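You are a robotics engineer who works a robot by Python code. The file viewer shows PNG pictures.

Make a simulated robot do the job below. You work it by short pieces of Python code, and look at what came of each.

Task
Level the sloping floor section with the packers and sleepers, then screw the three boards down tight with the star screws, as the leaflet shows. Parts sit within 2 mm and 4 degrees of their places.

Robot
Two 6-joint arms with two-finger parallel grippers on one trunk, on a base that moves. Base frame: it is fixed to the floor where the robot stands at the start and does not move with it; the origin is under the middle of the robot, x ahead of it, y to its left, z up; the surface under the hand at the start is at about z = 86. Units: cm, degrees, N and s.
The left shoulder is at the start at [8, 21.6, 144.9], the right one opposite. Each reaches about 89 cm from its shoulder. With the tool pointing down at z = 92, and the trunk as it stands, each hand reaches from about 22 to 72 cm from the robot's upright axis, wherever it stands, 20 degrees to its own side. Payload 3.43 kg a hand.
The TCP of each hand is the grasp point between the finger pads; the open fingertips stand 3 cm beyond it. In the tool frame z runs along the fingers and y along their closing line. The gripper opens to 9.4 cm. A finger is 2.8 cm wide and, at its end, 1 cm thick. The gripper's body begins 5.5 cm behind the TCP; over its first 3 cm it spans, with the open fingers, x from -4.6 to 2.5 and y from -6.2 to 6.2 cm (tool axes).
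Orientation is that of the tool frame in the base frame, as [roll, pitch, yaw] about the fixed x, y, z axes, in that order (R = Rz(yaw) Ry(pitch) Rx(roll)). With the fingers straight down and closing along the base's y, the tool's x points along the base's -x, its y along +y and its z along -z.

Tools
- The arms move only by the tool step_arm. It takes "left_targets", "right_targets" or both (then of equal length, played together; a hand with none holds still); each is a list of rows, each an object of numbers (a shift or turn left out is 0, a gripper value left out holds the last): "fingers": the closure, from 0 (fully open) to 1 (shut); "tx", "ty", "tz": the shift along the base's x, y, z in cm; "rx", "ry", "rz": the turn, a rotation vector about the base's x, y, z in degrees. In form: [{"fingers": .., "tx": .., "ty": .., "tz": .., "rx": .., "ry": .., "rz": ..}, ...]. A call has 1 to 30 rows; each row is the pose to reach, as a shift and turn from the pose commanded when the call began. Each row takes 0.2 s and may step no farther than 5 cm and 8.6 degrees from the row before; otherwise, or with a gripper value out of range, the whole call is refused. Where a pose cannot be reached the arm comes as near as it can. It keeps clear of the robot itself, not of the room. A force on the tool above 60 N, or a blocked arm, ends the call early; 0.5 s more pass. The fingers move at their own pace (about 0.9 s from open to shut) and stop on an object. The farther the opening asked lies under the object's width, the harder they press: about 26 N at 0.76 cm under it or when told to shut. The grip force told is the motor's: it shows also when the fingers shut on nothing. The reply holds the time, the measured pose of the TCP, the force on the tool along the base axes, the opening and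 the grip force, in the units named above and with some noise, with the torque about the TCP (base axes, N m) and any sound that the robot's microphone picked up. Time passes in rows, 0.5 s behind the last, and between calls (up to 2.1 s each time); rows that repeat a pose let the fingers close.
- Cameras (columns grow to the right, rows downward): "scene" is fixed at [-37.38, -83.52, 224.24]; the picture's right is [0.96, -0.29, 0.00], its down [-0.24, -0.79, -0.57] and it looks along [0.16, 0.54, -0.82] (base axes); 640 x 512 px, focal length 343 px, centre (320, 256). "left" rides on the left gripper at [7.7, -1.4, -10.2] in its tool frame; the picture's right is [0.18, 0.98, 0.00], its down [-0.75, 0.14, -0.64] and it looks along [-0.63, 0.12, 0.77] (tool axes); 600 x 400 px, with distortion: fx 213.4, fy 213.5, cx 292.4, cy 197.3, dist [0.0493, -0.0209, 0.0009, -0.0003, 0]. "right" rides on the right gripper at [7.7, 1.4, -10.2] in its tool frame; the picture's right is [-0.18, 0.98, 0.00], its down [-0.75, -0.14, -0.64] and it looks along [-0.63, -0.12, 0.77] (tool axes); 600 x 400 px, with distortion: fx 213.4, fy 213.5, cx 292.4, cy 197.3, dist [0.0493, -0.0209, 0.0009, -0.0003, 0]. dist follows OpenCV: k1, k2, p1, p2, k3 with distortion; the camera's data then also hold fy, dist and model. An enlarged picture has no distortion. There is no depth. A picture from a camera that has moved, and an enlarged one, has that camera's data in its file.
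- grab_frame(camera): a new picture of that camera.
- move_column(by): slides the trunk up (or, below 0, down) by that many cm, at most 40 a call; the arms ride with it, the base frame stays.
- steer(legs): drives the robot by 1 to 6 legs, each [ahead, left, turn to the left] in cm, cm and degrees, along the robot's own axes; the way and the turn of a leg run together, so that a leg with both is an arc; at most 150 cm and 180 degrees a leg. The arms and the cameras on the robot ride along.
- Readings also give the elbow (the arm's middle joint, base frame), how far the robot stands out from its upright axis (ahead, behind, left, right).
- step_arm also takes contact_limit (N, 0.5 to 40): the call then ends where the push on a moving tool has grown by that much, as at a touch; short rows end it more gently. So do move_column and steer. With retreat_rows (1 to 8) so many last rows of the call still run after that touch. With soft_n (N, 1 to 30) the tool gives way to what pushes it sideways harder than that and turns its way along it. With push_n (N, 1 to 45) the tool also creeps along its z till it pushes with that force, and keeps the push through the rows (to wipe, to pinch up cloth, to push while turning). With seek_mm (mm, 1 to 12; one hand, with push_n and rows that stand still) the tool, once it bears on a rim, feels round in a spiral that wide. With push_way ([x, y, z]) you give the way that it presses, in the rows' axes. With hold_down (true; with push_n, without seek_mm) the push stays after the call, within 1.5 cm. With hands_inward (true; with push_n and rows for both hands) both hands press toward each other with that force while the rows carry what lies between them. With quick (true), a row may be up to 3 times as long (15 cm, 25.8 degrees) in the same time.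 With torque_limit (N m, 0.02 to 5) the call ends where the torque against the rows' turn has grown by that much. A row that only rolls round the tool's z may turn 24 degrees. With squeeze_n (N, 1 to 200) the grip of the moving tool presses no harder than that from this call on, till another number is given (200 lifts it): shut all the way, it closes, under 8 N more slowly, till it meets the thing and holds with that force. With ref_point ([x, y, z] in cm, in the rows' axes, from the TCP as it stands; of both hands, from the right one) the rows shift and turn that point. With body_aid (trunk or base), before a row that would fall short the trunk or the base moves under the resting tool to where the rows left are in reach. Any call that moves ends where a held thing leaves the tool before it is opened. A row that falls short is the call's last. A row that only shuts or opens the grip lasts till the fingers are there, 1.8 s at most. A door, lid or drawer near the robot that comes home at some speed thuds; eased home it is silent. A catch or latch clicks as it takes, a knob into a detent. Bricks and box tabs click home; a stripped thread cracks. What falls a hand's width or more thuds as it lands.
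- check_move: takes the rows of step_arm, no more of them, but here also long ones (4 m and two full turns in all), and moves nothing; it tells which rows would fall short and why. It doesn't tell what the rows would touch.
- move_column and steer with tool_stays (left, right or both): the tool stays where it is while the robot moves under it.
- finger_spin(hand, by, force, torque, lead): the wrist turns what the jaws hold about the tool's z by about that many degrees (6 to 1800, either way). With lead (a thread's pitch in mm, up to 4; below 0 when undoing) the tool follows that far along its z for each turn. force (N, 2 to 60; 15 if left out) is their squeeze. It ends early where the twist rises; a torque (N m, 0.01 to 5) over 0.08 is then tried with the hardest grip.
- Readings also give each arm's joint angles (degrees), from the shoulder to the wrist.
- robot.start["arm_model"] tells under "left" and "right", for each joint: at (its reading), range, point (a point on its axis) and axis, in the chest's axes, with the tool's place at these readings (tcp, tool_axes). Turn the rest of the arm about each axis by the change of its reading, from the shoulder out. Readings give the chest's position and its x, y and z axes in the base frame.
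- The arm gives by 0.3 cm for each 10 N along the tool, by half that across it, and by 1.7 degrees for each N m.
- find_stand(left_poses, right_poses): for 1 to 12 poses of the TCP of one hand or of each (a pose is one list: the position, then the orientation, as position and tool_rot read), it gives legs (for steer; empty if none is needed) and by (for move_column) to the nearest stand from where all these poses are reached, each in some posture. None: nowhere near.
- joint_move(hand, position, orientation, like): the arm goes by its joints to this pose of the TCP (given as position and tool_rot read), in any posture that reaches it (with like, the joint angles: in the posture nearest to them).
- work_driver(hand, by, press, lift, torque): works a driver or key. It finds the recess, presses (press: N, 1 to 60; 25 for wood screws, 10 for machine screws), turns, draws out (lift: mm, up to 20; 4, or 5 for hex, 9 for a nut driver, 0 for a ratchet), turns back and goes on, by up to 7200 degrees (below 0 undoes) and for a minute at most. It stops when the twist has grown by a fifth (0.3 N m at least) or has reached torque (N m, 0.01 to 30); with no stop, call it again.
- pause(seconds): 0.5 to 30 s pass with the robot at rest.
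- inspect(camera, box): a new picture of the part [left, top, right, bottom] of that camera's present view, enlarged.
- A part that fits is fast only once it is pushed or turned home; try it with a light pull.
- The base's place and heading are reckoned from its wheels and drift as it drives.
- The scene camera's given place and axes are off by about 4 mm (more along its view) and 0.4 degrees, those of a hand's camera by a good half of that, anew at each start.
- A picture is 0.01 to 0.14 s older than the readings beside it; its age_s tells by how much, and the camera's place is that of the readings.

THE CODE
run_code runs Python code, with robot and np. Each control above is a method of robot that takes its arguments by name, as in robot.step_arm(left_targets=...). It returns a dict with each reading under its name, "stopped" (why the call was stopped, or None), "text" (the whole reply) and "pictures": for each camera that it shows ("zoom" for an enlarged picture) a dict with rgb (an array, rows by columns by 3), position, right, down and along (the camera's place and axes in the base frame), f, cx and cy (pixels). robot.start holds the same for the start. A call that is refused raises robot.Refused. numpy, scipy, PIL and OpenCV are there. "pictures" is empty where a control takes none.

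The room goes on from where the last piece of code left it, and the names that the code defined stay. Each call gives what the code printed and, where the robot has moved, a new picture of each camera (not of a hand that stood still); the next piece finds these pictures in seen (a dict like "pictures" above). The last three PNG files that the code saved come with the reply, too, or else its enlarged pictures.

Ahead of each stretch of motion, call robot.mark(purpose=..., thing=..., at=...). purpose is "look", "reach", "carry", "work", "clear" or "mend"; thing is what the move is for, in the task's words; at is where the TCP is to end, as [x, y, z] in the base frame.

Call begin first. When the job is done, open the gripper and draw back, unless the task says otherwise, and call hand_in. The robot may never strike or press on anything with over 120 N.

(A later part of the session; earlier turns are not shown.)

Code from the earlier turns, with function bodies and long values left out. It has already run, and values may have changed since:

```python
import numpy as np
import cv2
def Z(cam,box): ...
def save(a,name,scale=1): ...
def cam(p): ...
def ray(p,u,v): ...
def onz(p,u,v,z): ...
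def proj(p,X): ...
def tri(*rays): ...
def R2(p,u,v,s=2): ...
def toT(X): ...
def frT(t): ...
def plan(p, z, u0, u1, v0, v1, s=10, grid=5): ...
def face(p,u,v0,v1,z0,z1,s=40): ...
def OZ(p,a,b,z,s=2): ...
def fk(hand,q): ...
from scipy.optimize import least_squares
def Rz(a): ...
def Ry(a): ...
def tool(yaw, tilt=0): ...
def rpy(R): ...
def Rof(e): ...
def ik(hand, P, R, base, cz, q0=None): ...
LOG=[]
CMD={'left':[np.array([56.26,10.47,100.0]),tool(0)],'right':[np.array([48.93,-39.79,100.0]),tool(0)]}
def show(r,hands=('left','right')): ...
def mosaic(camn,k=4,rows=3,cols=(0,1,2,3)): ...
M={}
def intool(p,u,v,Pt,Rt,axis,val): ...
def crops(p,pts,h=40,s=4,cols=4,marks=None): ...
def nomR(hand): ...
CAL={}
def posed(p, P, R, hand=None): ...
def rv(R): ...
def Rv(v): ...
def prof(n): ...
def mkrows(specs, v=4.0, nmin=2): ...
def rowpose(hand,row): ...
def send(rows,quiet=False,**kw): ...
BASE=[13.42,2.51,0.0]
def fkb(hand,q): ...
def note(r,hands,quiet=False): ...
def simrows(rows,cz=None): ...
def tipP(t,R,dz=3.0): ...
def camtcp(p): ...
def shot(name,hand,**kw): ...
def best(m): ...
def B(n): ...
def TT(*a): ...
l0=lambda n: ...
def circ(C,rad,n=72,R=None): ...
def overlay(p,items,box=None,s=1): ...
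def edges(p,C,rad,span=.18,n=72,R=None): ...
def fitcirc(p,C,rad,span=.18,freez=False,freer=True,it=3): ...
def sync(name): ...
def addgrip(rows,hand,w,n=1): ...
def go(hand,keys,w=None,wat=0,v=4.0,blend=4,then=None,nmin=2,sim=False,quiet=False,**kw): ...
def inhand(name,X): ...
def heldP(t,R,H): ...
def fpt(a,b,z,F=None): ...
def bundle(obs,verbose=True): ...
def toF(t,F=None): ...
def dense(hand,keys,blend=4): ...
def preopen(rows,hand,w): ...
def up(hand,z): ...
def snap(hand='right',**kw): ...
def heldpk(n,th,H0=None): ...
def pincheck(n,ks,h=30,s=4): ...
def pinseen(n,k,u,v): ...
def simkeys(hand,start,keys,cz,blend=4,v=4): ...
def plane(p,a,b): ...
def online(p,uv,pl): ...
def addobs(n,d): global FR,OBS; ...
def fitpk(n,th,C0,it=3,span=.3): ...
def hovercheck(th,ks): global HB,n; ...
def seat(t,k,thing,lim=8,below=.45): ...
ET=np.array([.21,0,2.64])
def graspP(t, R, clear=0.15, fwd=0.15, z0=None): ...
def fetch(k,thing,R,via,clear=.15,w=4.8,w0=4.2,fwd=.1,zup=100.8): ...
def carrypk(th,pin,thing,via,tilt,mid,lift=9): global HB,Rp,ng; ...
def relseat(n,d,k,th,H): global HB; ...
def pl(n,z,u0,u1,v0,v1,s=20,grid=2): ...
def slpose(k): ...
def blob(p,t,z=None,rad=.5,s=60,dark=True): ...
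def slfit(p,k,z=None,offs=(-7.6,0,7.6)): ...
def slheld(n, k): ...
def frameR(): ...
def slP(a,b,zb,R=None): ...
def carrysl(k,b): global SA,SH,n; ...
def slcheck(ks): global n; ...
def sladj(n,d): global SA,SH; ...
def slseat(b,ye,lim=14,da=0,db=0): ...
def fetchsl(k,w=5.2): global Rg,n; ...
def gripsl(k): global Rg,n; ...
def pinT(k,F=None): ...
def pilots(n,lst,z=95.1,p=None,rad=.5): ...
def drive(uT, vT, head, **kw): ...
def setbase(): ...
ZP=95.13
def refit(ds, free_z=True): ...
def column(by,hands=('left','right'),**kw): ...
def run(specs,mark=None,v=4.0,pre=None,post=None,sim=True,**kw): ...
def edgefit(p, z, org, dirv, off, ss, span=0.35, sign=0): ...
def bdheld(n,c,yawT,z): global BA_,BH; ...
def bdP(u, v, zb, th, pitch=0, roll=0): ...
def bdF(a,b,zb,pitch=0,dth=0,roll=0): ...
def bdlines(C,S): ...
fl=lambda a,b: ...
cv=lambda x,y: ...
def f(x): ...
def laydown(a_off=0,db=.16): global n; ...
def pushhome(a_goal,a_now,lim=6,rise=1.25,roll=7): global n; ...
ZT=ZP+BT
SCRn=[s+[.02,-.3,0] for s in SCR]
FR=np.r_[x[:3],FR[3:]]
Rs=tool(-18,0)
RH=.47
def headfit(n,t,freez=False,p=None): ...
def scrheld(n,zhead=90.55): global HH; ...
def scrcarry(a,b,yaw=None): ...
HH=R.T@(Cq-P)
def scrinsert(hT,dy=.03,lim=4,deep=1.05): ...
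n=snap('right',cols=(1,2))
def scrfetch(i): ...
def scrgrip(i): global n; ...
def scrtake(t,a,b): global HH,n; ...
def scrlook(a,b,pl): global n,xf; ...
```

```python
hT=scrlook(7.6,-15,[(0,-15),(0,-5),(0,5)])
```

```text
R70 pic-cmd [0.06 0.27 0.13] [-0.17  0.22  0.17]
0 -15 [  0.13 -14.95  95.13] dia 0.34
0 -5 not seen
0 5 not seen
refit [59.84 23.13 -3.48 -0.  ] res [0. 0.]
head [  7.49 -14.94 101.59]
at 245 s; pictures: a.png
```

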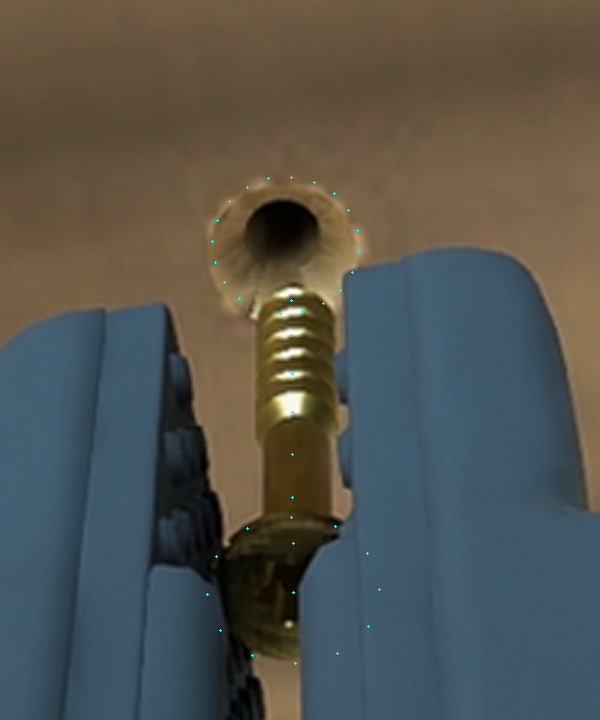

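```python
HH=HH+[.04,0,0];r=scrinsert(hT+[.03,0,0],deep=1.0)
```

```text
CMD reset right
t 247.9 stopped stopped in row 13 (right hand): the force on the tool changed by as much as was asked; the commanded pose now lies on the row's line, as far along as the tool got chest [19.94, 15.33, 150.49] ["stopped in row 13 (right hand): the force on the tool changed by as much as was asked; the commanded pose now lies on the row's line, as far along as the tool got"]
F [-0.1, 0.0, 1.4] w 0.81 head over board 1.10
at 248 s; pictures: scene, right, a.png
```

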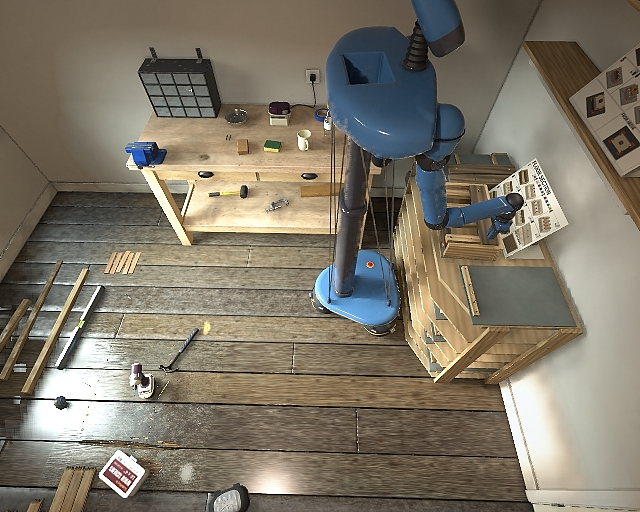

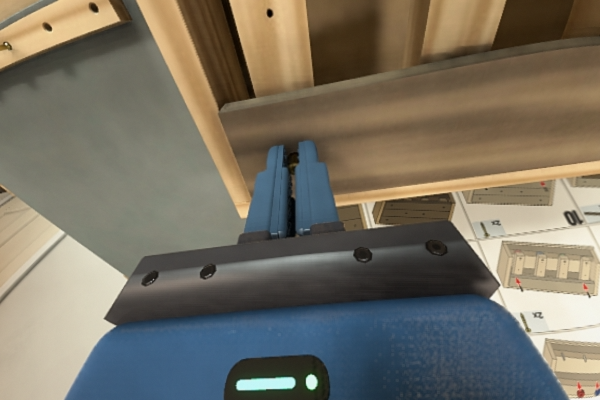

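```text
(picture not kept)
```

```python
n=snap('right',cols=(1,2));save(np.zeros((8,8,3)),'a.png')
pl=B('L63');print('key hole',toT(onz(pl,1400+626,100+432,93.22)),'green hole',toT(onz(pl,1400+289,100+373,93.22)))
print('bar far end top',[toT(onz(pl,1400+660,100+727,z)) for z in (99.8,100)],'near end top',[toT(onz(pl,1400+970,100+487,z)) for z in (99.8,100)],'bottom near',toT(onz(pl,1400+890,100+411,97.7)))
def visible(P,R,X,hand='right'):
    p=posed(dict(f=853.6,cx=1169.1,cy=788.7,cam=hand),P,R);o,Rc=cam(p)
    if (X-o)@Rc[2]<=0: return False
    u,v=proj(p,X)[0]
    return 60<u<2340 and 40<v<820+(1790-u)*.1*(u<1790) and not(900<u<1440 and v>500)
def standbase(S,head):
    d=head+18;c=np.array(S)-Rz(d)[:2,:2]@[7.96,21.57];return c
def findobs(base,targets,cz=150.6):
    out=[]
    for u in (42,46,50,54):
      for v in (-12,-6,0,6):
        for z in (102,105):
          for yaw in (-18,-5,8,21,34):
            for tilt in (12,20,28):
                P=frT([u,v,z]);R=tool(yaw,tilt)
                if not all(visible(P,R,frT(t)+[0,0,dz]) for t in targets for dz in(-1,3)): continue
                dm=min(np.linalg.norm(np.array([u,v])-t[:2]) for t in targets)
                if dm<19: continue
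                o=P+R@CAL['right'][0];out.append((max(np.linalg.norm(o-frT(t)) for t in targets),u,v,z,yaw,tilt))
    out.sort();res=[]
    for o in out[:40]:
        q,e,m,el=ik('right',frT(o[1:4]),tool(o[4],o[5]),base,cz)
        if e<.05 and m>5: res.append(o);print(o,q.round())
        if len(res)>4: break
    return res
cD=standbase((14,38),BASE[2]);bD=np.r_[frT([cD[0],cD[1],0])[:2],BASE[2]];print(cD)
res=findobs(bD,[fpt(7.6,15,98.2),fpt(7.6,-15,98.2)])
for t in (fpt(7.6,15,109.3),fpt(7.6,-15,109.3),fpt(7.6,-15,106.5),[51.3,73.2,98],[51.3,73.2,106]): print(ik('left',frT(t),tool(-18,0),bD,150.6)[0].round())
```

```text
R71 pic-cmd [-0.07  0.1   0.07] [ 0.06 -0.1  -0.22]
key hole [51.66 73.37 93.22] green hole [51.04 64.32 93.22]
bar far end top [array([55.17, 73.83, 99.8 ]), array([ 54.92,  73.48, 100.  ])] near end top [array([47.9 , 72.38, 99.8 ]), array([ 47.77,  72.06, 100.  ])] bottom near [47.88 72.49 97.7 ]
[ 8.28 15.73]
(np.float64(55.226970548386404), 50, -6, 105, -5, 28) [ 14. -19.   0. 130.  10. -85. -20.]
(np.float64(60.214625309157654), 50, -12, 105, -5, 28) [ 28. -17.   0. 128.  16. -88. -33.]
[  -6.   34.    0.   76.    0. -110.    0.]
[ -36.   46.    0.   54.    0. -100.   30.]
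[-36.  46.   0.  49.   0. -95.  30.]
[ 38.  26.   0.  68.  -0. -94. -43.]
[  38.   27.    0.   81.   -0. -108.  -43.]
at 248 s; pictures: a.png
```

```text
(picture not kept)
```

```python
sh=frT([cD[0],cD[1],0])-np.array([BASE[0],BASE[1],0]);print('shift',toT(sh))
P,R=CMD['right'];Rk=tool(-19,0);Pk=frT([51.66,73.37,105.3])
specs={'right':dict(keys=[(P+[0,0,3.2],R,.5),(frT([53,-9,105])-sh,tool(-10,18))],blend=1.5),
 'left':dict(keys=[(frT([60,57,106.5]),tool(-22,8)),(frT([61,71,106.5]),tool(-20,2)),(Pk-sh,Rk)],blend=5,w=3.8)}
r=run(specs,('reach','T25 key',frT([51.66,73.37,98.1])),pre=('right',2.2))
r=drive(cD[0],cD[1],BASE[2])
```

```text
shift [-6.07 -4.99  0.  ]
left 12 rows; margin 4.3 err 0.00 minJ4 79 elbow z 114 end q [  37.   28.    0.   79.   -0. -107.  -44.] elbowT [ 34.79  56.8  120.27]
right 12 rows; margin 5.4 err 0.00 minJ4 92 elbow z 114 end q [ 16.  -8.   0. 124.   6. -98. -16.] elbowT [ 22.98   0.34 114.2 ]
left cmdT [ 57.73  78.36 105.3 ] meas-cmd [ 0.21  0.07 -0.08] [-0.38  0.13 -0.1 ] fk-cmd [ 0.1  -0.1   0.02] [-0.27  0.09 -0.02] 
   F [-0.4, -0.1, -0.7] M [0.05, 0.02, -0.01] w 3.85 gf 0.1 q [37.3, 28.0, 0.0, 78.5, 0.2, -106.7, -44.1]
right cmdT [ 59.07  -4.01 105.  ] meas-cmd [-0.16  0.04 -0.27] [ 0.04 -0.31  0.23] fk-cmd [-0.2  -0.01 -0.12] [ 0.08 -0.32  0.15] 
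   F [-0.3, 0.9, -0.2] M [-0.04, 0.01, -0.03] w 2.2 gf 0.0 q [16.2, -8.7, 0.0, 123.8, 5.9, -97.7, -16.8]
t 251.4 stopped None chest [19.94, 15.33, 150.49] []
leg [-6.55 -4.34] 0.0
left cmdT [ 51.47  73.05 105.3 ] meas-cmd [0.22 0.04 0.02] [-0.16 -0.16  0.04] fk-cmd [ 0.13 -0.08  0.02] [-0.22  0.   -0.02] 
   F [0.7, 0.3, 0.8] M [0.0, -0.01, 0.02] w 3.85 gf 0.1 q [37.3, 28.0, 0.0, 78.5, 0.2, -106.6, -44.1]
right cmdT [ 52.74  -9.32 105.  ] meas-cmd [-0.09  0.21 -0.12] [ 0.12 -0.43  0.21] fk-cmd [-0.12  0.02 -0.01] [ 0.03 -0.41  0.26] 
   F [0.1, -0.9, -0.5] M [0.0, -0.04, -0.01] w 2.2 gf 0.1 q [16.1, -8.6, 0.0, 123.9, 5.9, -97.8, -16.8]
t 253.2 stopped None chest [12.34, 12.2, 150.49] []
base [12.87, 13.03, -12.3] T [ 8.04 15.44  0.  ] -12.193203336684341
at 253 s; pictures: scene, right, left, a.png
```

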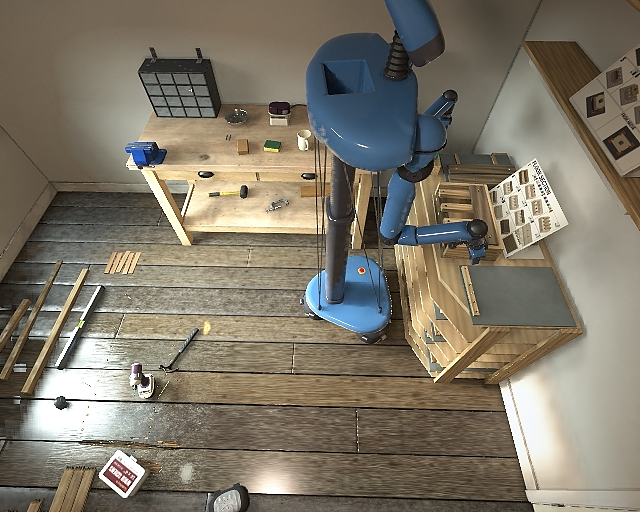

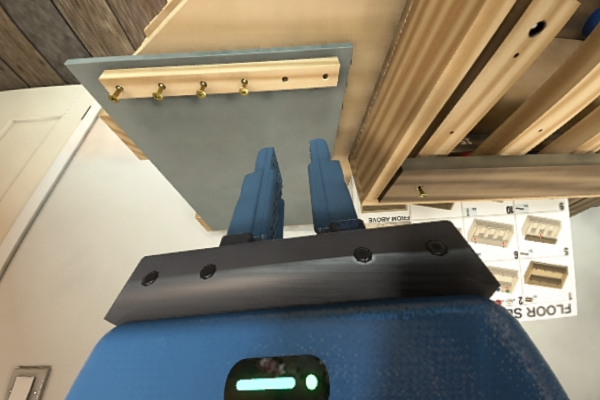

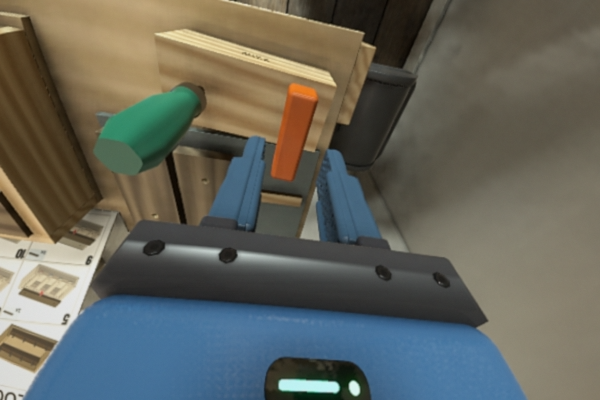

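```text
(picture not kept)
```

```python
nl=snap('left');nr=snap('right');NKEY=nl;p=B(nl)
dR=pilots(nr,[(0,-15),(0,-5),(-7.6,-15),(0,5)],ZP,rad=.8);x=refit([(B(nr),dR)]);print(FR[:3]);FR=np.r_[x[:3],FR[3:]]
save(np.hstack([plan(p,100,45,58,69,78,60,1),plan(p,93.22,44,57,59,79,60,1)[:,:780],]),'a.png')
save(M[nl]['rgb'][100:800,500:1450],'b.png')
```

```text
L72 pic-cmd [0.39 0.08 0.23] [-0.13 -0.25  0.  ]
R73 pic-cmd [-0.16  0.31 -0.03] [ 0.2  -0.45  0.09]
0 -15 [ -0.05 -15.14  95.13] dia 0.33
0 -5 [-0.04 -5.18 95.13] dia 0.33
-7.6 -15 [ -7.62 -15.14  95.13] dia 0.33
0 5 not seen
refit [59.72 23.   -3.52 -0.05] res [-0.2  0.1  0.2  0.1  0.  -0.1]
[59.71 23.09 -3.48]
at 253 s; pictures: a.png, b.png
```

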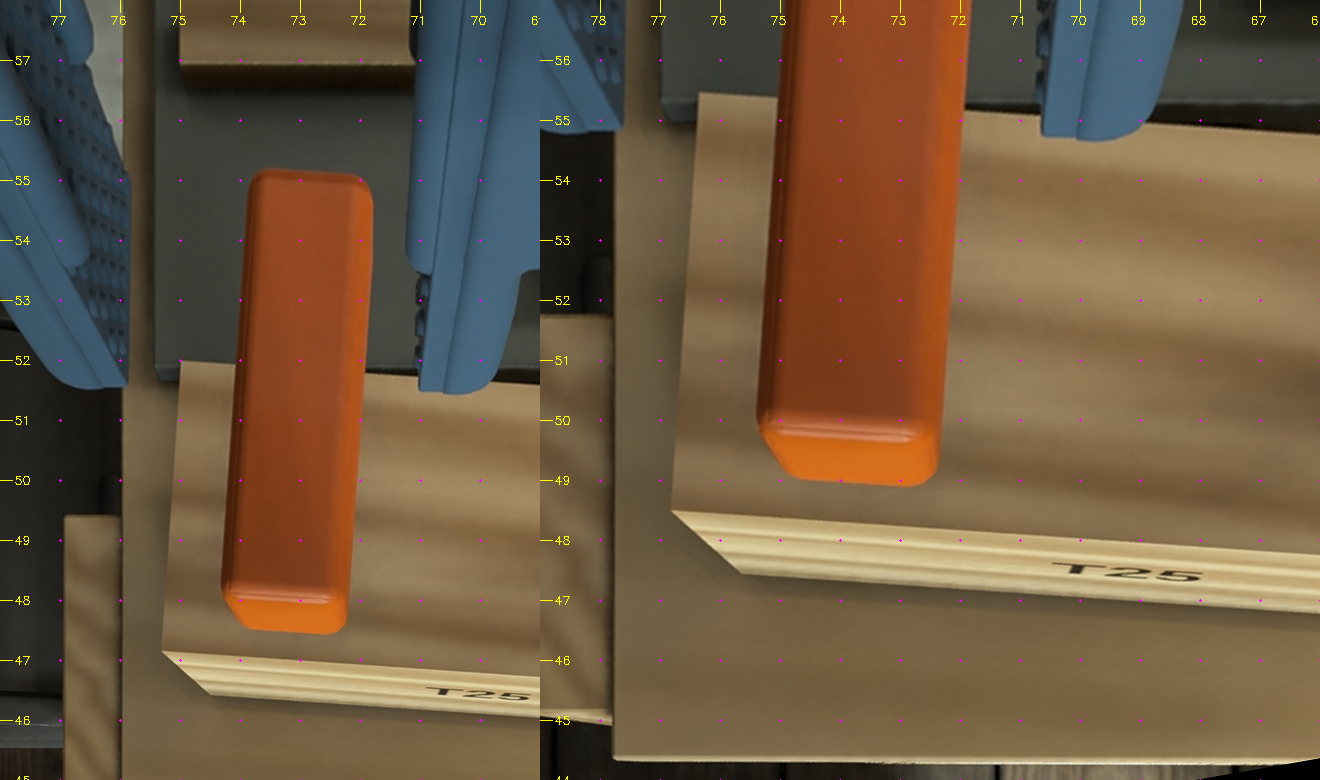

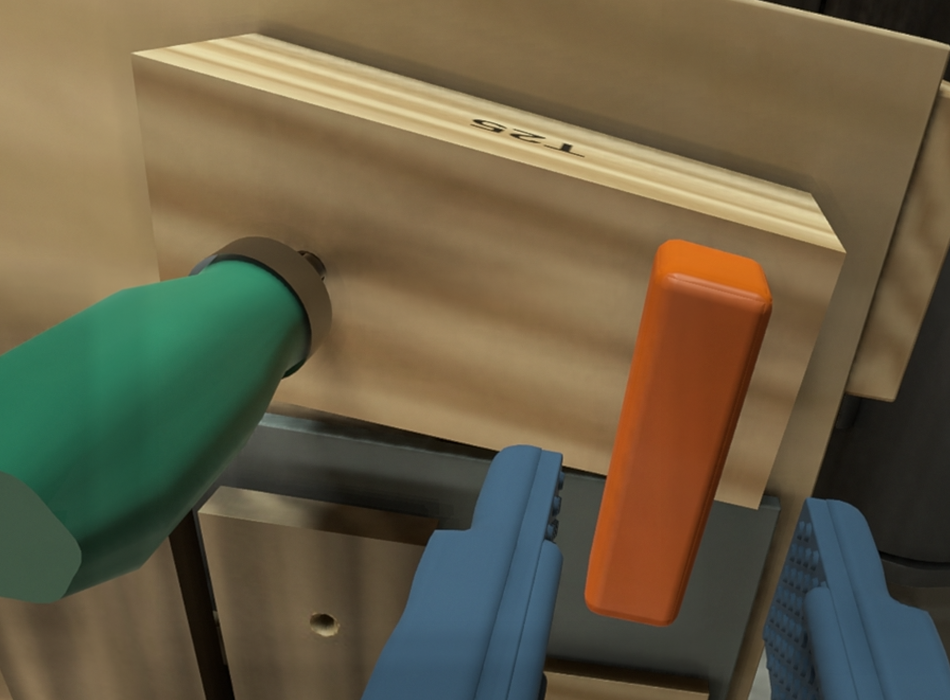

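```python
KEYH=np.array([51.72,73.08,93.22]);Rk=tool(-21.5,0);Pk=frT([51.68,73.07,98.8])-Rk@np.array([.21,0,-.6])
robot.mark(purpose='reach',thing='T25 key',at=Pk.tolist())
r=go('left',[(Pk+[0,0,5],Rk),(Pk,Rk)],v=1.8,blend=1,then=0);save(np.zeros((8,8,3)),'a.png')
```

```text
left cmdT [51.89 73.06 98.2 ] meas-cmd [ 0.51  0.27 -0.14] [-0.11  0.26 -0.2 ] fk-cmd [-0.1  -0.1  -0.06] [-0.13  0.26 -0.2 ] 
   F [-0.7, -1.5, -0.8] M [-0.05, 0.02, 0.01] w 2.61 gf 25.5 q [37.0, 27.5, 0.0, 66.4, 0.0, -94.2, -46.5]
t 255.7 stopped None chest [13.02, 12.48, 150.5] []
at 256 s; pictures: scene, right, left, a.png
```

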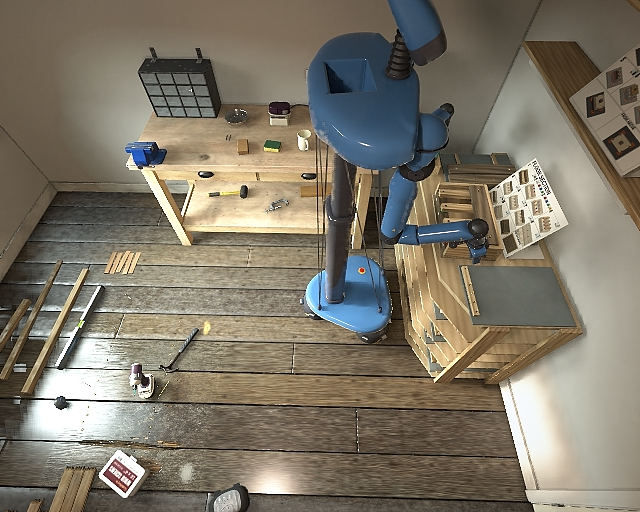

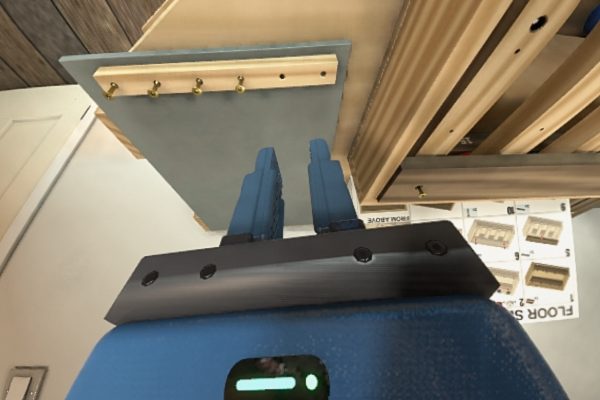

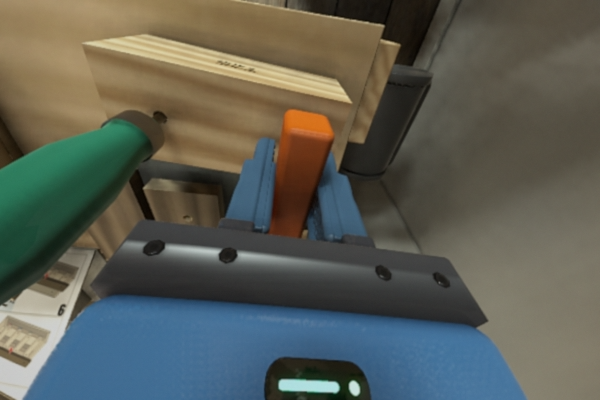

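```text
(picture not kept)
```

```python
nl=snap('left');NKG=nl;KG=best(M[nl]);print(toT(KG[0]))
save(M[nl]['rgb'][:,500:1800],'a.png',.8)
z=Z('scene',[412,125,462,175]);save(z['rgb'],'b.png')
```

```text
L74 pic-cmd [ 0.54  0.3  -0.11] [-0.1   0.22 -0.12]
[52.06 73.21 98.11]
at 256 s; pictures: a.png, b.png
```

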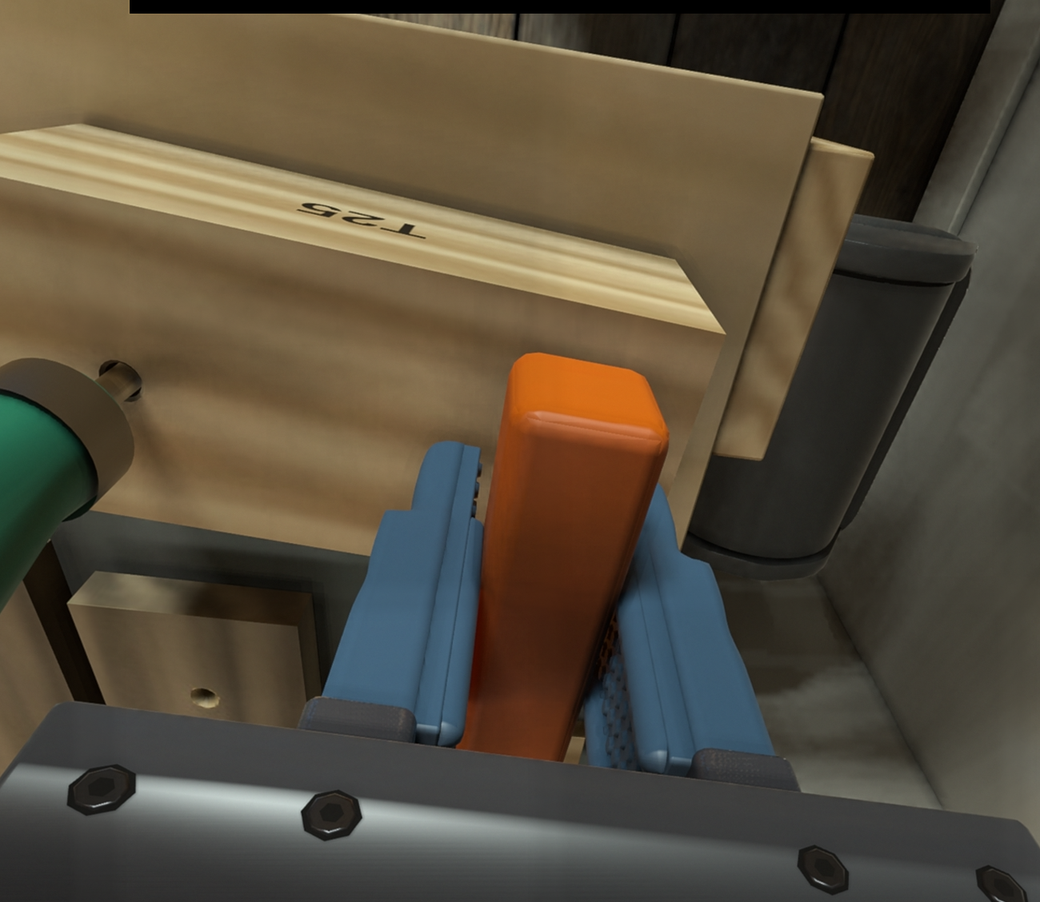

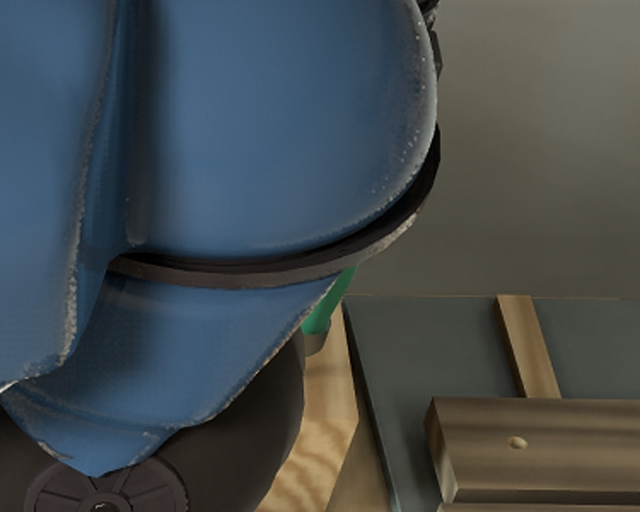

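```python
print(LOG[-1]['robot x, y, heading'],LOG[-1]['chest axes'])
BASE[:]=[13.10,12.46,-12.2];M[nl].pop('fk');sync(nl);P,R=best(M[nl]);p=B(nl);print(toT(P))
print('green hole',toT(onz(p,500+120/.8,381/.8,93.22)),'before',toT(onz(B(NKEY),500+310,100+266,93.22)))
print('block FL',toT(onz(p,500+726/.8,333/.8,93.22)),'before',toT(onz(B(NKEY),500+845,100+252,93.22)))
def toolplan(p,P,R,z,x0,x1,y0,y1,s=60):
    H=int((x1-x0)*s);W=int((y1-y0)*s);xx=x1-(np.arange(H)+.5)/s;yy=y0+(np.arange(W)+.5)/s
    X=P+xx[:,None,None]*R[:,0]+yy[None,:,None]*R[:,1]+z*R[:,2]
    q=proj(p,X.reshape(-1,3)).reshape(H,W,2).astype(np.float32);im=cv2.remap(p['rgb'],q[...,0],q[...,1],cv2.INTER_CUBIC)
    for x in np.arange(np.ceil(x0),x1+.01):
        cv2.putText(im,'%g'%x,(2,int((x1-x)*s)+4),0,.4,(255,255,0),1)
        for y in np.arange(np.ceil(y0),y1+.01): cv2.circle(im,(int((y-y0)*s),int((x1-x)*s)),1,(0,255,255),-1)
    return im
for (a,b) in ((511,372),(668,437),(523,412),(660,430),(535,352),(640,372)): print((a,b),intool(p,500+a/.8,b/.8,P,R,2,P[2]-99.7),intool(p,500+a/.8,b/.8,P,R,2,P[2]-97.7))
save(toolplan(p,P,R,P[2]-99.7,-3,6,-3,3),'a.png')
```

```text
[13.09, 12.45, -12.2] [[0.9775, -0.2111, -0.0001], [0.2111, 0.9775, 0.0002], [0.0001, -0.0002, 1.0]]
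[52.35 73.44 98.11]
green hole [51.29 64.15 93.22] before [51.   64.23 93.22]
block FL [48.63 77.02 93.22] before [48.49 76.79 93.22]
(511, 372) [ 4.56 -1.13 -1.59] [ 3.85 -1.06  0.41]
(668, 437) [ 4.11  1.03 -1.59] [3.31 1.6  0.41]
(523, 412) [ 4.09 -0.89 -1.59] [ 3.27 -0.77  0.41]
(660, 430) [ 4.19  0.9  -1.59] [3.4  1.44 0.41]
(535, 352) [ 4.85 -0.88 -1.59] [ 4.21 -0.76  0.41]
(640, 372) [ 4.86  0.43 -1.59] [4.23 0.86 0.41]
at 256 s; pictures: a.png
```

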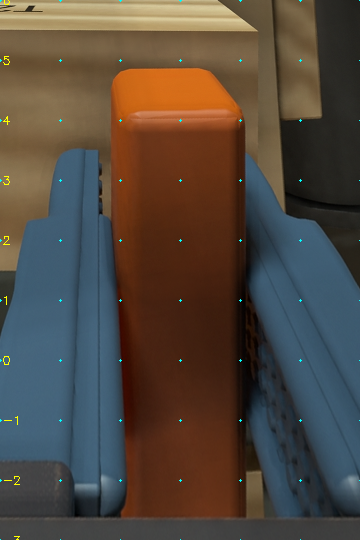

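```python
d=.26*R[:,0]
robot.mark(purpose='mend',thing='T25 key',at=(P+d).tolist())
sh_=dict(tx=float(d[0]),ty=float(d[1]))
r=send({'left_targets':[dict(fingers=1-3.3/9.4),dict(sh_),dict(sh_),dict(sh_,fingers=1.0)]});save(np.zeros((8,8,3)),'a.png')
```

```text
left cmdT [52.09 73.45 98.11] meas-cmd [-0.26  0.07  0.02] [ 0.01  0.01 -0.01] fk-cmd [-0.11 -0.08  0.1 ] [-0.1  -0.03 -0.03] 
   F [0.5, -0.3, -0.3] M [-0.03, 0.01, -0.01] w 2.57 gf 26.1 q [37.3, 26.9, 0.0, 67.5, 0.1, -94.7, -46.8]
t 258.1 stopped None chest [13.05, 12.51, 150.5] []
at 258 s; pictures: scene, left, a.png
```

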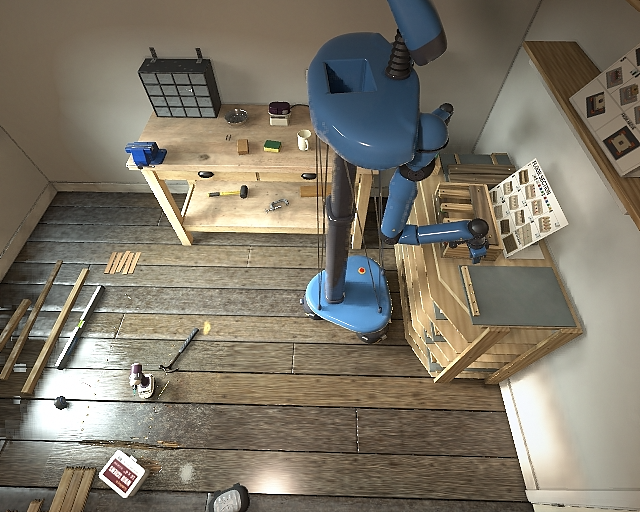

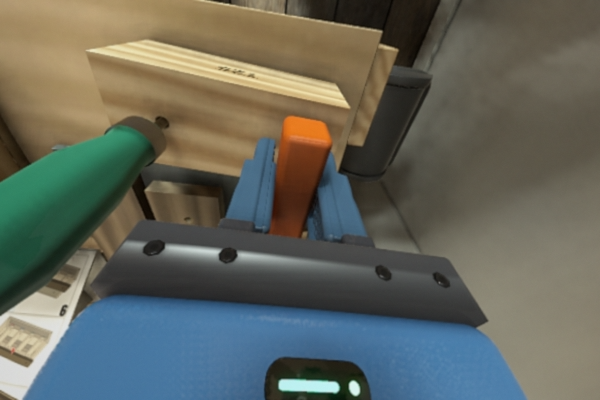

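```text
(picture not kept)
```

```python
nl=snap('left');NKG=nl;KG=best(M[nl]);P,R=KG;print(toT(P))
nr=snap('right');dR=pilots(nr,[(0,-15),(0,-5),(-7.6,-15)],ZP,rad=.8);x=refit([(B(nr),dR)]);FR=np.r_[x[:3],FR[3:]]
hd=frT(fpt(7.6,-15,ZT+1.1));q=proj(B(nr),hd)[0]
save(np.hstack([toolplan(B(nl),P,R,P[2]-99.7,-3,6,-3,3),overlay(B(nr),[circ(hd,RH,16),circ(hd-[0,0,1.1],.5,16)],[q[0]-45,q[1]-55,q[0]+45,q[1]+35],6)]),'a.png')
```

```text
L75 pic-cmd [-0.13  0.15  0.03] [ 0.02 -0.03  0.19]
[51.94 73.42 98.17]
R76 pic-cmd [ 0.6   0.2  -0.21] [ 0.02  0.1  -0.03]
0 -15 [  0.11 -14.96  95.13] dia 0.33
0 -5 [ 0.13 -4.93 95.13] dia 0.33
-7.6 -15 [ -7.48 -14.97  95.13] dia 0.33
refit [59.83 23.03 -3.49  0.  ] res [-0.2  0.3 -0.2 -0.5  0.3  0.1]
at 258 s; pictures: a.png
```

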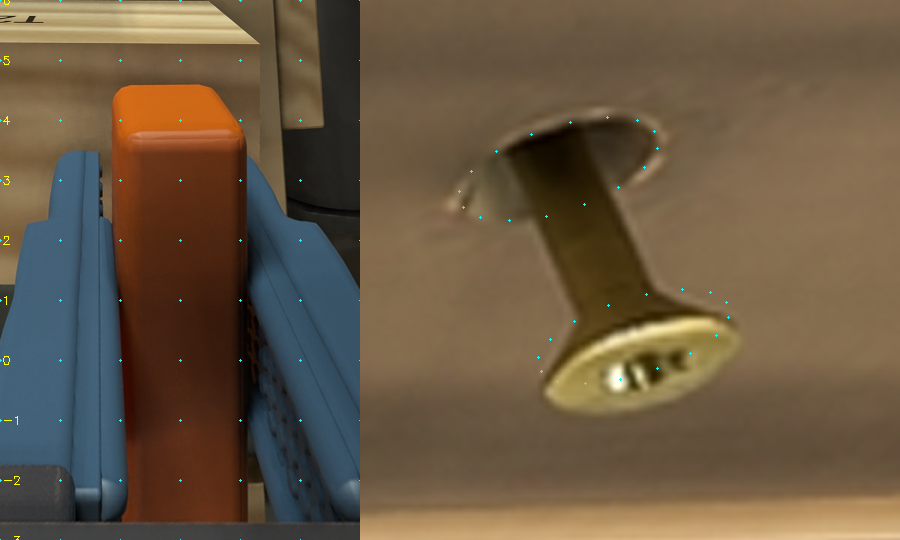

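```python
KT=np.array([.15,0,10.8])
P,R=CMD['left'];Rd=tool(-68,0);hT=fpt(7.6,-15,ZT+1.25)
Pe=frT(hT)+[0,0,1.6]-Rd@KT;Rm=tool(-35,8)
keys=[(P+[0,0,7.2],R,.45),(frT([56,72,109.5]),tool(-23,6)),(frT([62,58,111]),Rm),(frT([66,25,111]),tool(-55,5)),(Pe,Rd)]
r=run({'left':dict(keys=keys,blend=[.7,3,6,6])},('carry','T25 key',Pe))
```

```text
left 25 rows; margin 1.4 err 0.00 minJ4 56 elbow z 119 end q [ -36.   46.    0.   56.    0. -102.  -20.] elbowT [ 39.15  23.6  128.24]
left cmdT [ 66.6    7.48 110.68] meas-cmd [-0.08  0.05 -0.2 ] [ 0.08 -0.19  0.3 ] fk-cmd [-0.   -0.01 -0.05] [ 0.05 -0.23  0.23] 
   F [-0.2, 0.6, -1.0] M [0.02, 0.01, -0.01] w 2.57 gf 26.3 q [-36.3, 46.2, 0.0, 55.7, -0.2, -101.8, -19.3]
t 263.5 stopped None chest [13.05, 12.49, 150.5] []
at 263 s; pictures: scene, left, a.png
```

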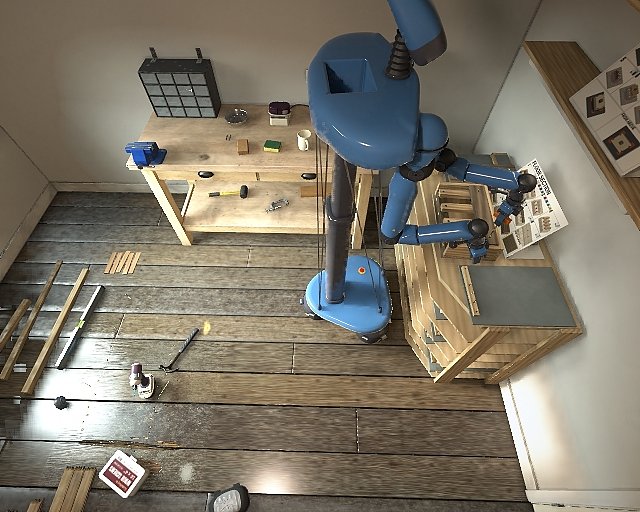

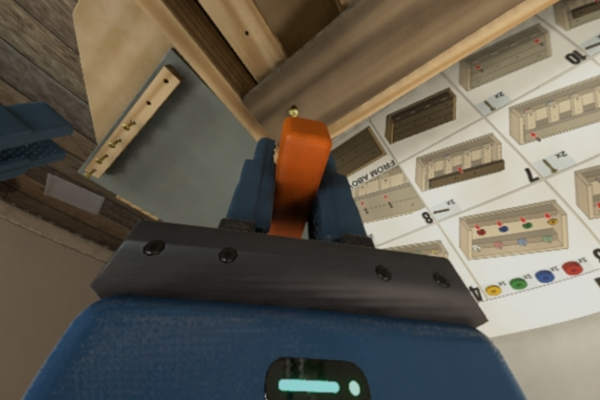

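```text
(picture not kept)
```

```python
nl=snap('left');nr=snap('right');P,R=best(M[nl]);pr=B(nr);hd=frT(hT)
ax=np.array([P+R@(KT-[0,0,d]) for d in np.arange(-1,6,.5)]);q=proj(pr,hd)[0]
qs=proj(seen['scene'],hd)[0];zs2=Z('scene',[qs[0]-12,qs[1]-18,qs[0]+12,qs[1]+6])
save(np.hstack([overlay(pr,[ax,circ(hd,RH,16)],[q[0]-50,q[1]-50,q[0]+150,q[1]+130],4),cv2.resize(zs2['rgb'],(900,720))]),'a.png')
ql=proj(B(nl),hd)[0];save(overlay(B(nl),[ax,circ(hd,RH,16)],[ql[0]-250,ql[1]-250,ql[0]+250,ql[1]+150],1.5),'b.png')
```

```text
L77 pic-cmd [-0.01  0.02 -0.28] [ 0.01 -0.2   0.36]
R78 pic-cmd [-0.02 -0.   -0.11] [ 0.01 -0.03 -0.05]
at 263 s; pictures: a.png, b.png
```

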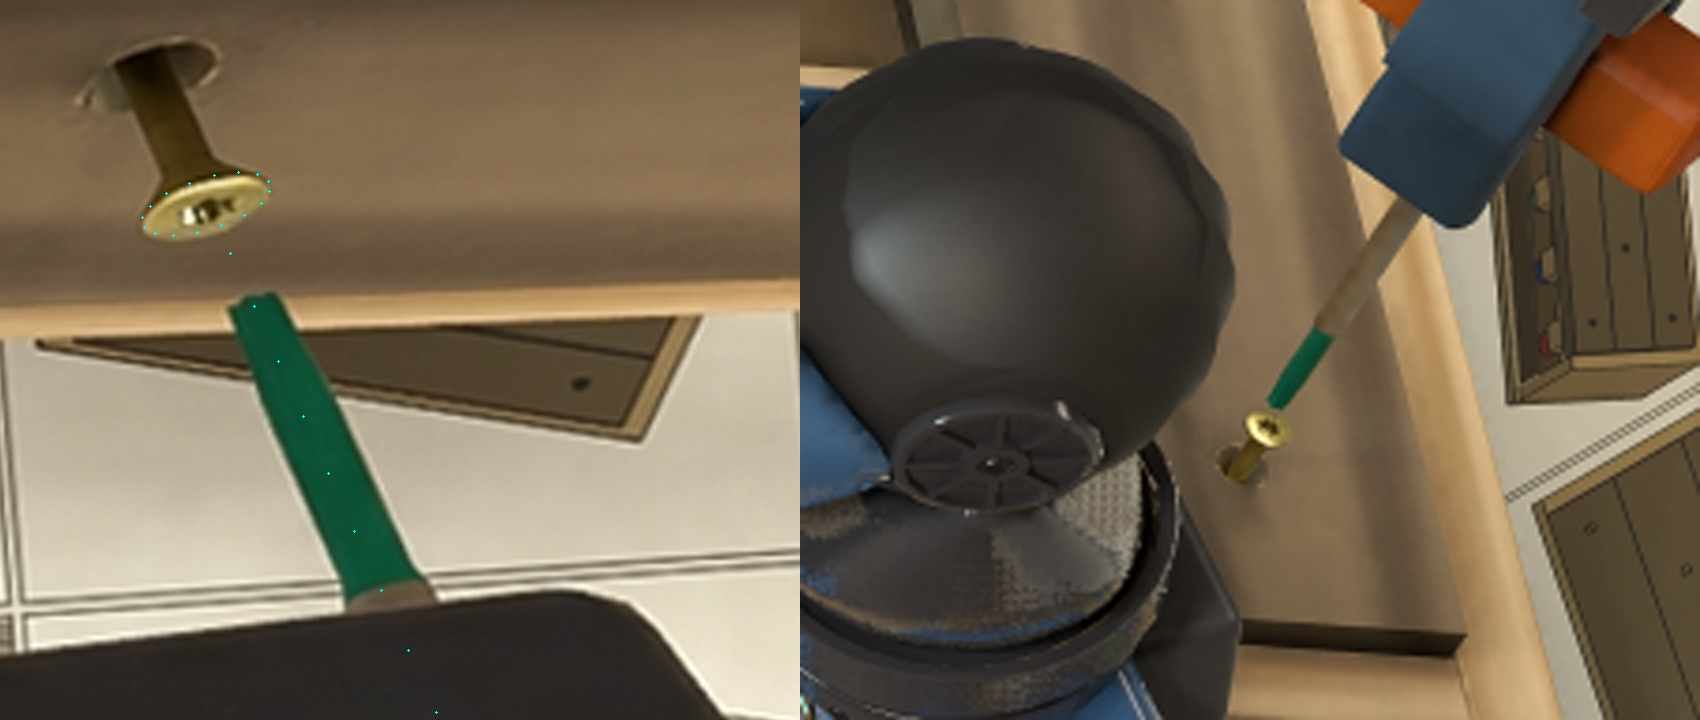

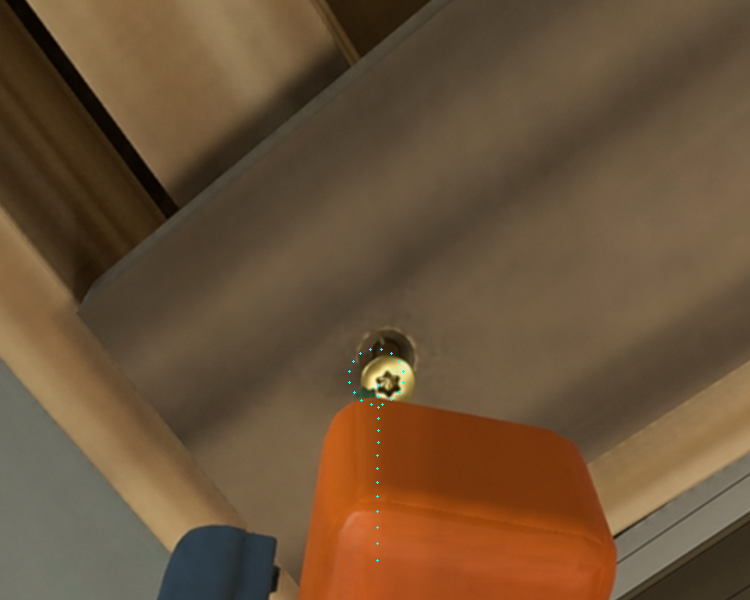

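```python
def reloff(views,hd):
    def f(d):
        res=[]
        for p,h,t,w in views: res+=list(w*((proj(p,hd+d)[0]-proj(p,hd)[0])-(np.array(t)-h)))
        return res
    s=least_squares(f,[0,0,1]);print('tip-head',s.x,'res',s.fun.round(2));return s.x
vr=(pr,np.array([206,210])/4,np.array([253,301])/4,1);vl=(B(nl),np.array([388,381])/1.5,np.array([369,394])/1.5,.4)
vs=(zs2,np.array([1268,428])*640/900,np.array([1277,402])*640/900,.4)
reloff([vr,vl],hd);reloff([vr,vs],hd);d=reloff([vr,vl,vs],hd)
hdL=onz(B(nl),int(ql[0]-250)+(388+.5)/1.5-.5,int(ql[1]-250)+(381+.5)/1.5-.5,hd[2]+.05);print('head by left',toT(hdL),toT(hd))
KT=R.T@(hdL+d-P);print('KT',KT,'tool z',R[:,2])
```

```text
tip-head [-0.33 -0.06  1.02] res [ 0.02 -0.03 -0.01  0.07]
tip-head [-0.27 -0.04  1.  ] res [0.09 0.01 0.08 0.23]
tip-head [-0.32 -0.06  1.02] res [ 0.08  0.11  0.15  0.12 -0.27  0.35]
head by left [66.67  7.72 98.33] [66.5   7.6  98.28]
KT [ 0.19 -0.14 11.18] tool z [ 0.  0. -1.]
at 263 s; pictures: none, as the robot has not moved
```

```python
P,R=CMD['left'];Pn=P-d+[0,0,.6]
robot.mark(purpose='work',thing='star screw',at=(Pn-[0,0,2]).tolist())
r=go('left',[(Pn,R)],v=.4)
r=robot.work_driver(hand='left',by=3600,press=25,lift=4);LOG.append(r);print(r['text'])
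```

```text
left cmdT [ 66.86   7.64 110.11] meas-cmd [-0.04  0.1   0.07] [0.03 0.02 0.02] fk-cmd [0.13 0.07 0.11] [0.08 0.05 0.05] 
   F [0.4, -0.2, -0.6] M [-0.02, -0.03, 0.02] w 2.57 gf 26.3 q [-35.9, 46.6, 0.0, 54.2, -0.2, -100.8, -19.6]
t 264.3 stopped None chest [13.05, 12.5, 150.5] []
clock: 326.9
left_position: [65.46, -12.94, 109.2]
left_tool_rot: [179.0, 0.4, 1.9]
left_ft_force: [-1.0, 0.1, -1.1]
left_ft_torque: [0.0, 0.03, 0.03]
left_grip_width: 2.56
left_grip_force: 25.8
left_joint angles: [-35.7, 44.8, 0.0, 56.1, 0.9, -100.4, -130.0]
left_elbow: [44.14, 11.23, 127.38]
right_position: [47.77, -24.76, 104.75]
right_tool_rot: [179.8, 18.2, 170.1]
right_ft_force: [-0.5, -0.1, -0.7]
right_ft_torque: [0.03, -0.03, -0.03]
right_grip_width: 2.2
right_grip_force: 0.0
right_joint angles: [16.1, -8.6, 0.0, 123.9, 5.9, -97.9, -16.7]
right_elbow: [14.77, -9.27, 114.25]
trunk travel left (down, up): [-83.6, 0.4]
robot x, y, heading: [13.09, 12.46, -12.2]
stands out: [66.7, 35.4, 37.3, 37.9]
chest position: [13.07, 12.48, 150.5]
chest axes: [[0.9775, -0.2108, -0.0005], [0.2108, 0.9775, 0.0001], [0.0004, -0.0002, 1.0]]
stops so far: 2
turned: 413.0
at 327 s; pictures: scene, left
```

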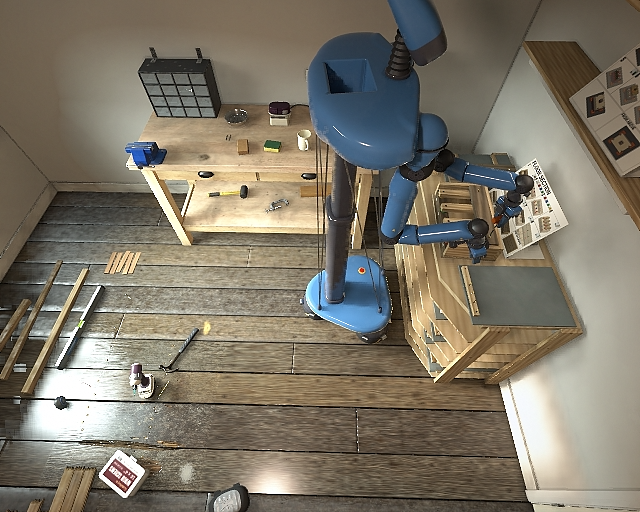

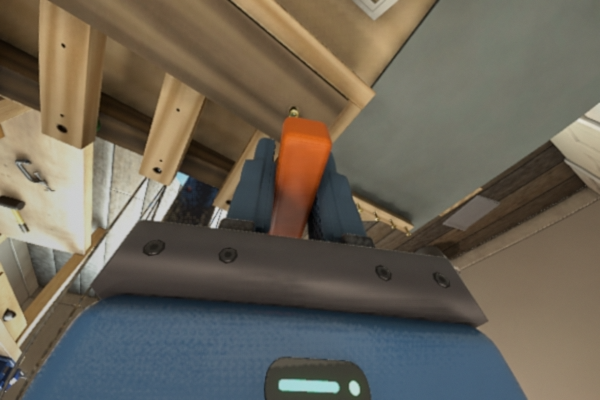

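```python
import inspect as _i
n=snap('left'); nr=snap('right')
print(n,nr)
print(CMD['left'][0], CMD['left'][1].round(3))
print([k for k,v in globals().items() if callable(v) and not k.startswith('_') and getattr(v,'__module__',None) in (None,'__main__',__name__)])
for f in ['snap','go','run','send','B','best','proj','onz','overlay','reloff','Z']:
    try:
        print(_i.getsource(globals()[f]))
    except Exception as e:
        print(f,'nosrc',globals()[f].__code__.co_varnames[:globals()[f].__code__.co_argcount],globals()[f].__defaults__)
```

```text
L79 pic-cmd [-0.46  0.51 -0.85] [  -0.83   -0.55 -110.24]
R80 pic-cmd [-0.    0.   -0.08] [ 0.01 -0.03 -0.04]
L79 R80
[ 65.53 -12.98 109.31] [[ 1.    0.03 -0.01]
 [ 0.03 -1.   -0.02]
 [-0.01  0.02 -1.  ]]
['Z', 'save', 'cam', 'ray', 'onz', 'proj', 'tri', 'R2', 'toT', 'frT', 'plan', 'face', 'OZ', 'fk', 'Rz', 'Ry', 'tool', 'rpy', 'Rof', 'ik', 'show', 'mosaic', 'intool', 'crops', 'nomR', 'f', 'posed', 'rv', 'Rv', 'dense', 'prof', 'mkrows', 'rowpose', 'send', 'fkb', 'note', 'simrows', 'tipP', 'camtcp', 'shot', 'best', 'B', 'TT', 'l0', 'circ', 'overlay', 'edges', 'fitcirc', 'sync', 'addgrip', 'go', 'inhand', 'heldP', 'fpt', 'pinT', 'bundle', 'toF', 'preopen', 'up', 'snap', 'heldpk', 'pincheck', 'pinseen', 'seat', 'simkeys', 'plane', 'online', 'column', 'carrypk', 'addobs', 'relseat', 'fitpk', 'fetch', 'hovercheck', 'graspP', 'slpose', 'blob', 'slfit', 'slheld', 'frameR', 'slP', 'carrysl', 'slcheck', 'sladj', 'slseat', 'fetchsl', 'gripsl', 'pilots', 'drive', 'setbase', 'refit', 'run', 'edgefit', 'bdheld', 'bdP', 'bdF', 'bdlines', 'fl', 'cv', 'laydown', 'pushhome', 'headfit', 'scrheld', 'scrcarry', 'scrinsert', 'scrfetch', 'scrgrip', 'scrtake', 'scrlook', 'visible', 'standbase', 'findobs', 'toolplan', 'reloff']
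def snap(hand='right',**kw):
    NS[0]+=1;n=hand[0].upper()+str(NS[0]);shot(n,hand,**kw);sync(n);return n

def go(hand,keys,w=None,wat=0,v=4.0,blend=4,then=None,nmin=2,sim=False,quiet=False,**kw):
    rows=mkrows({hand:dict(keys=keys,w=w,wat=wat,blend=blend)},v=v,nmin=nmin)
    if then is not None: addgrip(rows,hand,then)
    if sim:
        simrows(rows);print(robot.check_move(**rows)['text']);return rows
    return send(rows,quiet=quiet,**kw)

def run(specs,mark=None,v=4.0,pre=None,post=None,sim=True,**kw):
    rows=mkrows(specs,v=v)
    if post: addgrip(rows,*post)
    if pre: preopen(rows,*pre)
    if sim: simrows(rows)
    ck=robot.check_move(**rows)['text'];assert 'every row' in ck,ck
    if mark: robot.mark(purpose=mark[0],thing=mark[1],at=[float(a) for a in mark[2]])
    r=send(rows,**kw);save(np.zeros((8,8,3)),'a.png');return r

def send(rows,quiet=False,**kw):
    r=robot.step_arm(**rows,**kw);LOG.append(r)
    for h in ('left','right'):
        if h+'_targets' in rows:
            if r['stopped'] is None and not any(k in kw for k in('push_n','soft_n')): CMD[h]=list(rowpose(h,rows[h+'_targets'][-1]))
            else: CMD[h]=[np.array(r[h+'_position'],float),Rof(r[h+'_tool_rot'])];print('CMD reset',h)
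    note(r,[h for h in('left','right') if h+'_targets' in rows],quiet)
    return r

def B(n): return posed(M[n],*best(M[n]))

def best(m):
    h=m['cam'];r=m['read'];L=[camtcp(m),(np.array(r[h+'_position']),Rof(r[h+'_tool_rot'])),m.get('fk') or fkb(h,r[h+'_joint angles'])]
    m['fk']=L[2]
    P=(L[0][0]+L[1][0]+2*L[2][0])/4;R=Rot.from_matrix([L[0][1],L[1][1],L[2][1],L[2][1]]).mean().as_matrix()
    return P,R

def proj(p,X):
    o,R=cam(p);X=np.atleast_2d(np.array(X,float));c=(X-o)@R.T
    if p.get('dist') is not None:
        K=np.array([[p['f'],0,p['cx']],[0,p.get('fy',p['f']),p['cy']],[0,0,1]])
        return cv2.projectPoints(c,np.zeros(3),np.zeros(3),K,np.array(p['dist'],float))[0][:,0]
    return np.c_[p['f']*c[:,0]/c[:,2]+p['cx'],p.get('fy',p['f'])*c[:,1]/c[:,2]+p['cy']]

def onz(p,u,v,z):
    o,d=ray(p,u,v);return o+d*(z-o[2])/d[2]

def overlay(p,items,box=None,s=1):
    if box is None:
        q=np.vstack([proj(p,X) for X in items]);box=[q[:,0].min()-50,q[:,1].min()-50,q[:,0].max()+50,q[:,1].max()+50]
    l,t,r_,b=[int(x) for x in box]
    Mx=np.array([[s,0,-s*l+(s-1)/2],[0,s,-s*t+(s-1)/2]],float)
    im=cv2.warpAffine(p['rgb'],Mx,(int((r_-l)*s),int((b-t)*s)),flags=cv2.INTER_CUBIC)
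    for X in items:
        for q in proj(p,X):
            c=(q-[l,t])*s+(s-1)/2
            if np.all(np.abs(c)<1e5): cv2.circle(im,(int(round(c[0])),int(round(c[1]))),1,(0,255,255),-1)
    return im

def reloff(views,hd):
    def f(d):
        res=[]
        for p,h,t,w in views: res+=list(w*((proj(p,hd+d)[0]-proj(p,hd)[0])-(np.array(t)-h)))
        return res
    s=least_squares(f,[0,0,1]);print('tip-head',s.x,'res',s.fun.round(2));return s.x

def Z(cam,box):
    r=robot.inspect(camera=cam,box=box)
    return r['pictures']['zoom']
at 327 s; pictures: 1126_zoom.png, 1127_zoom.png, 1128_zoom.png
```

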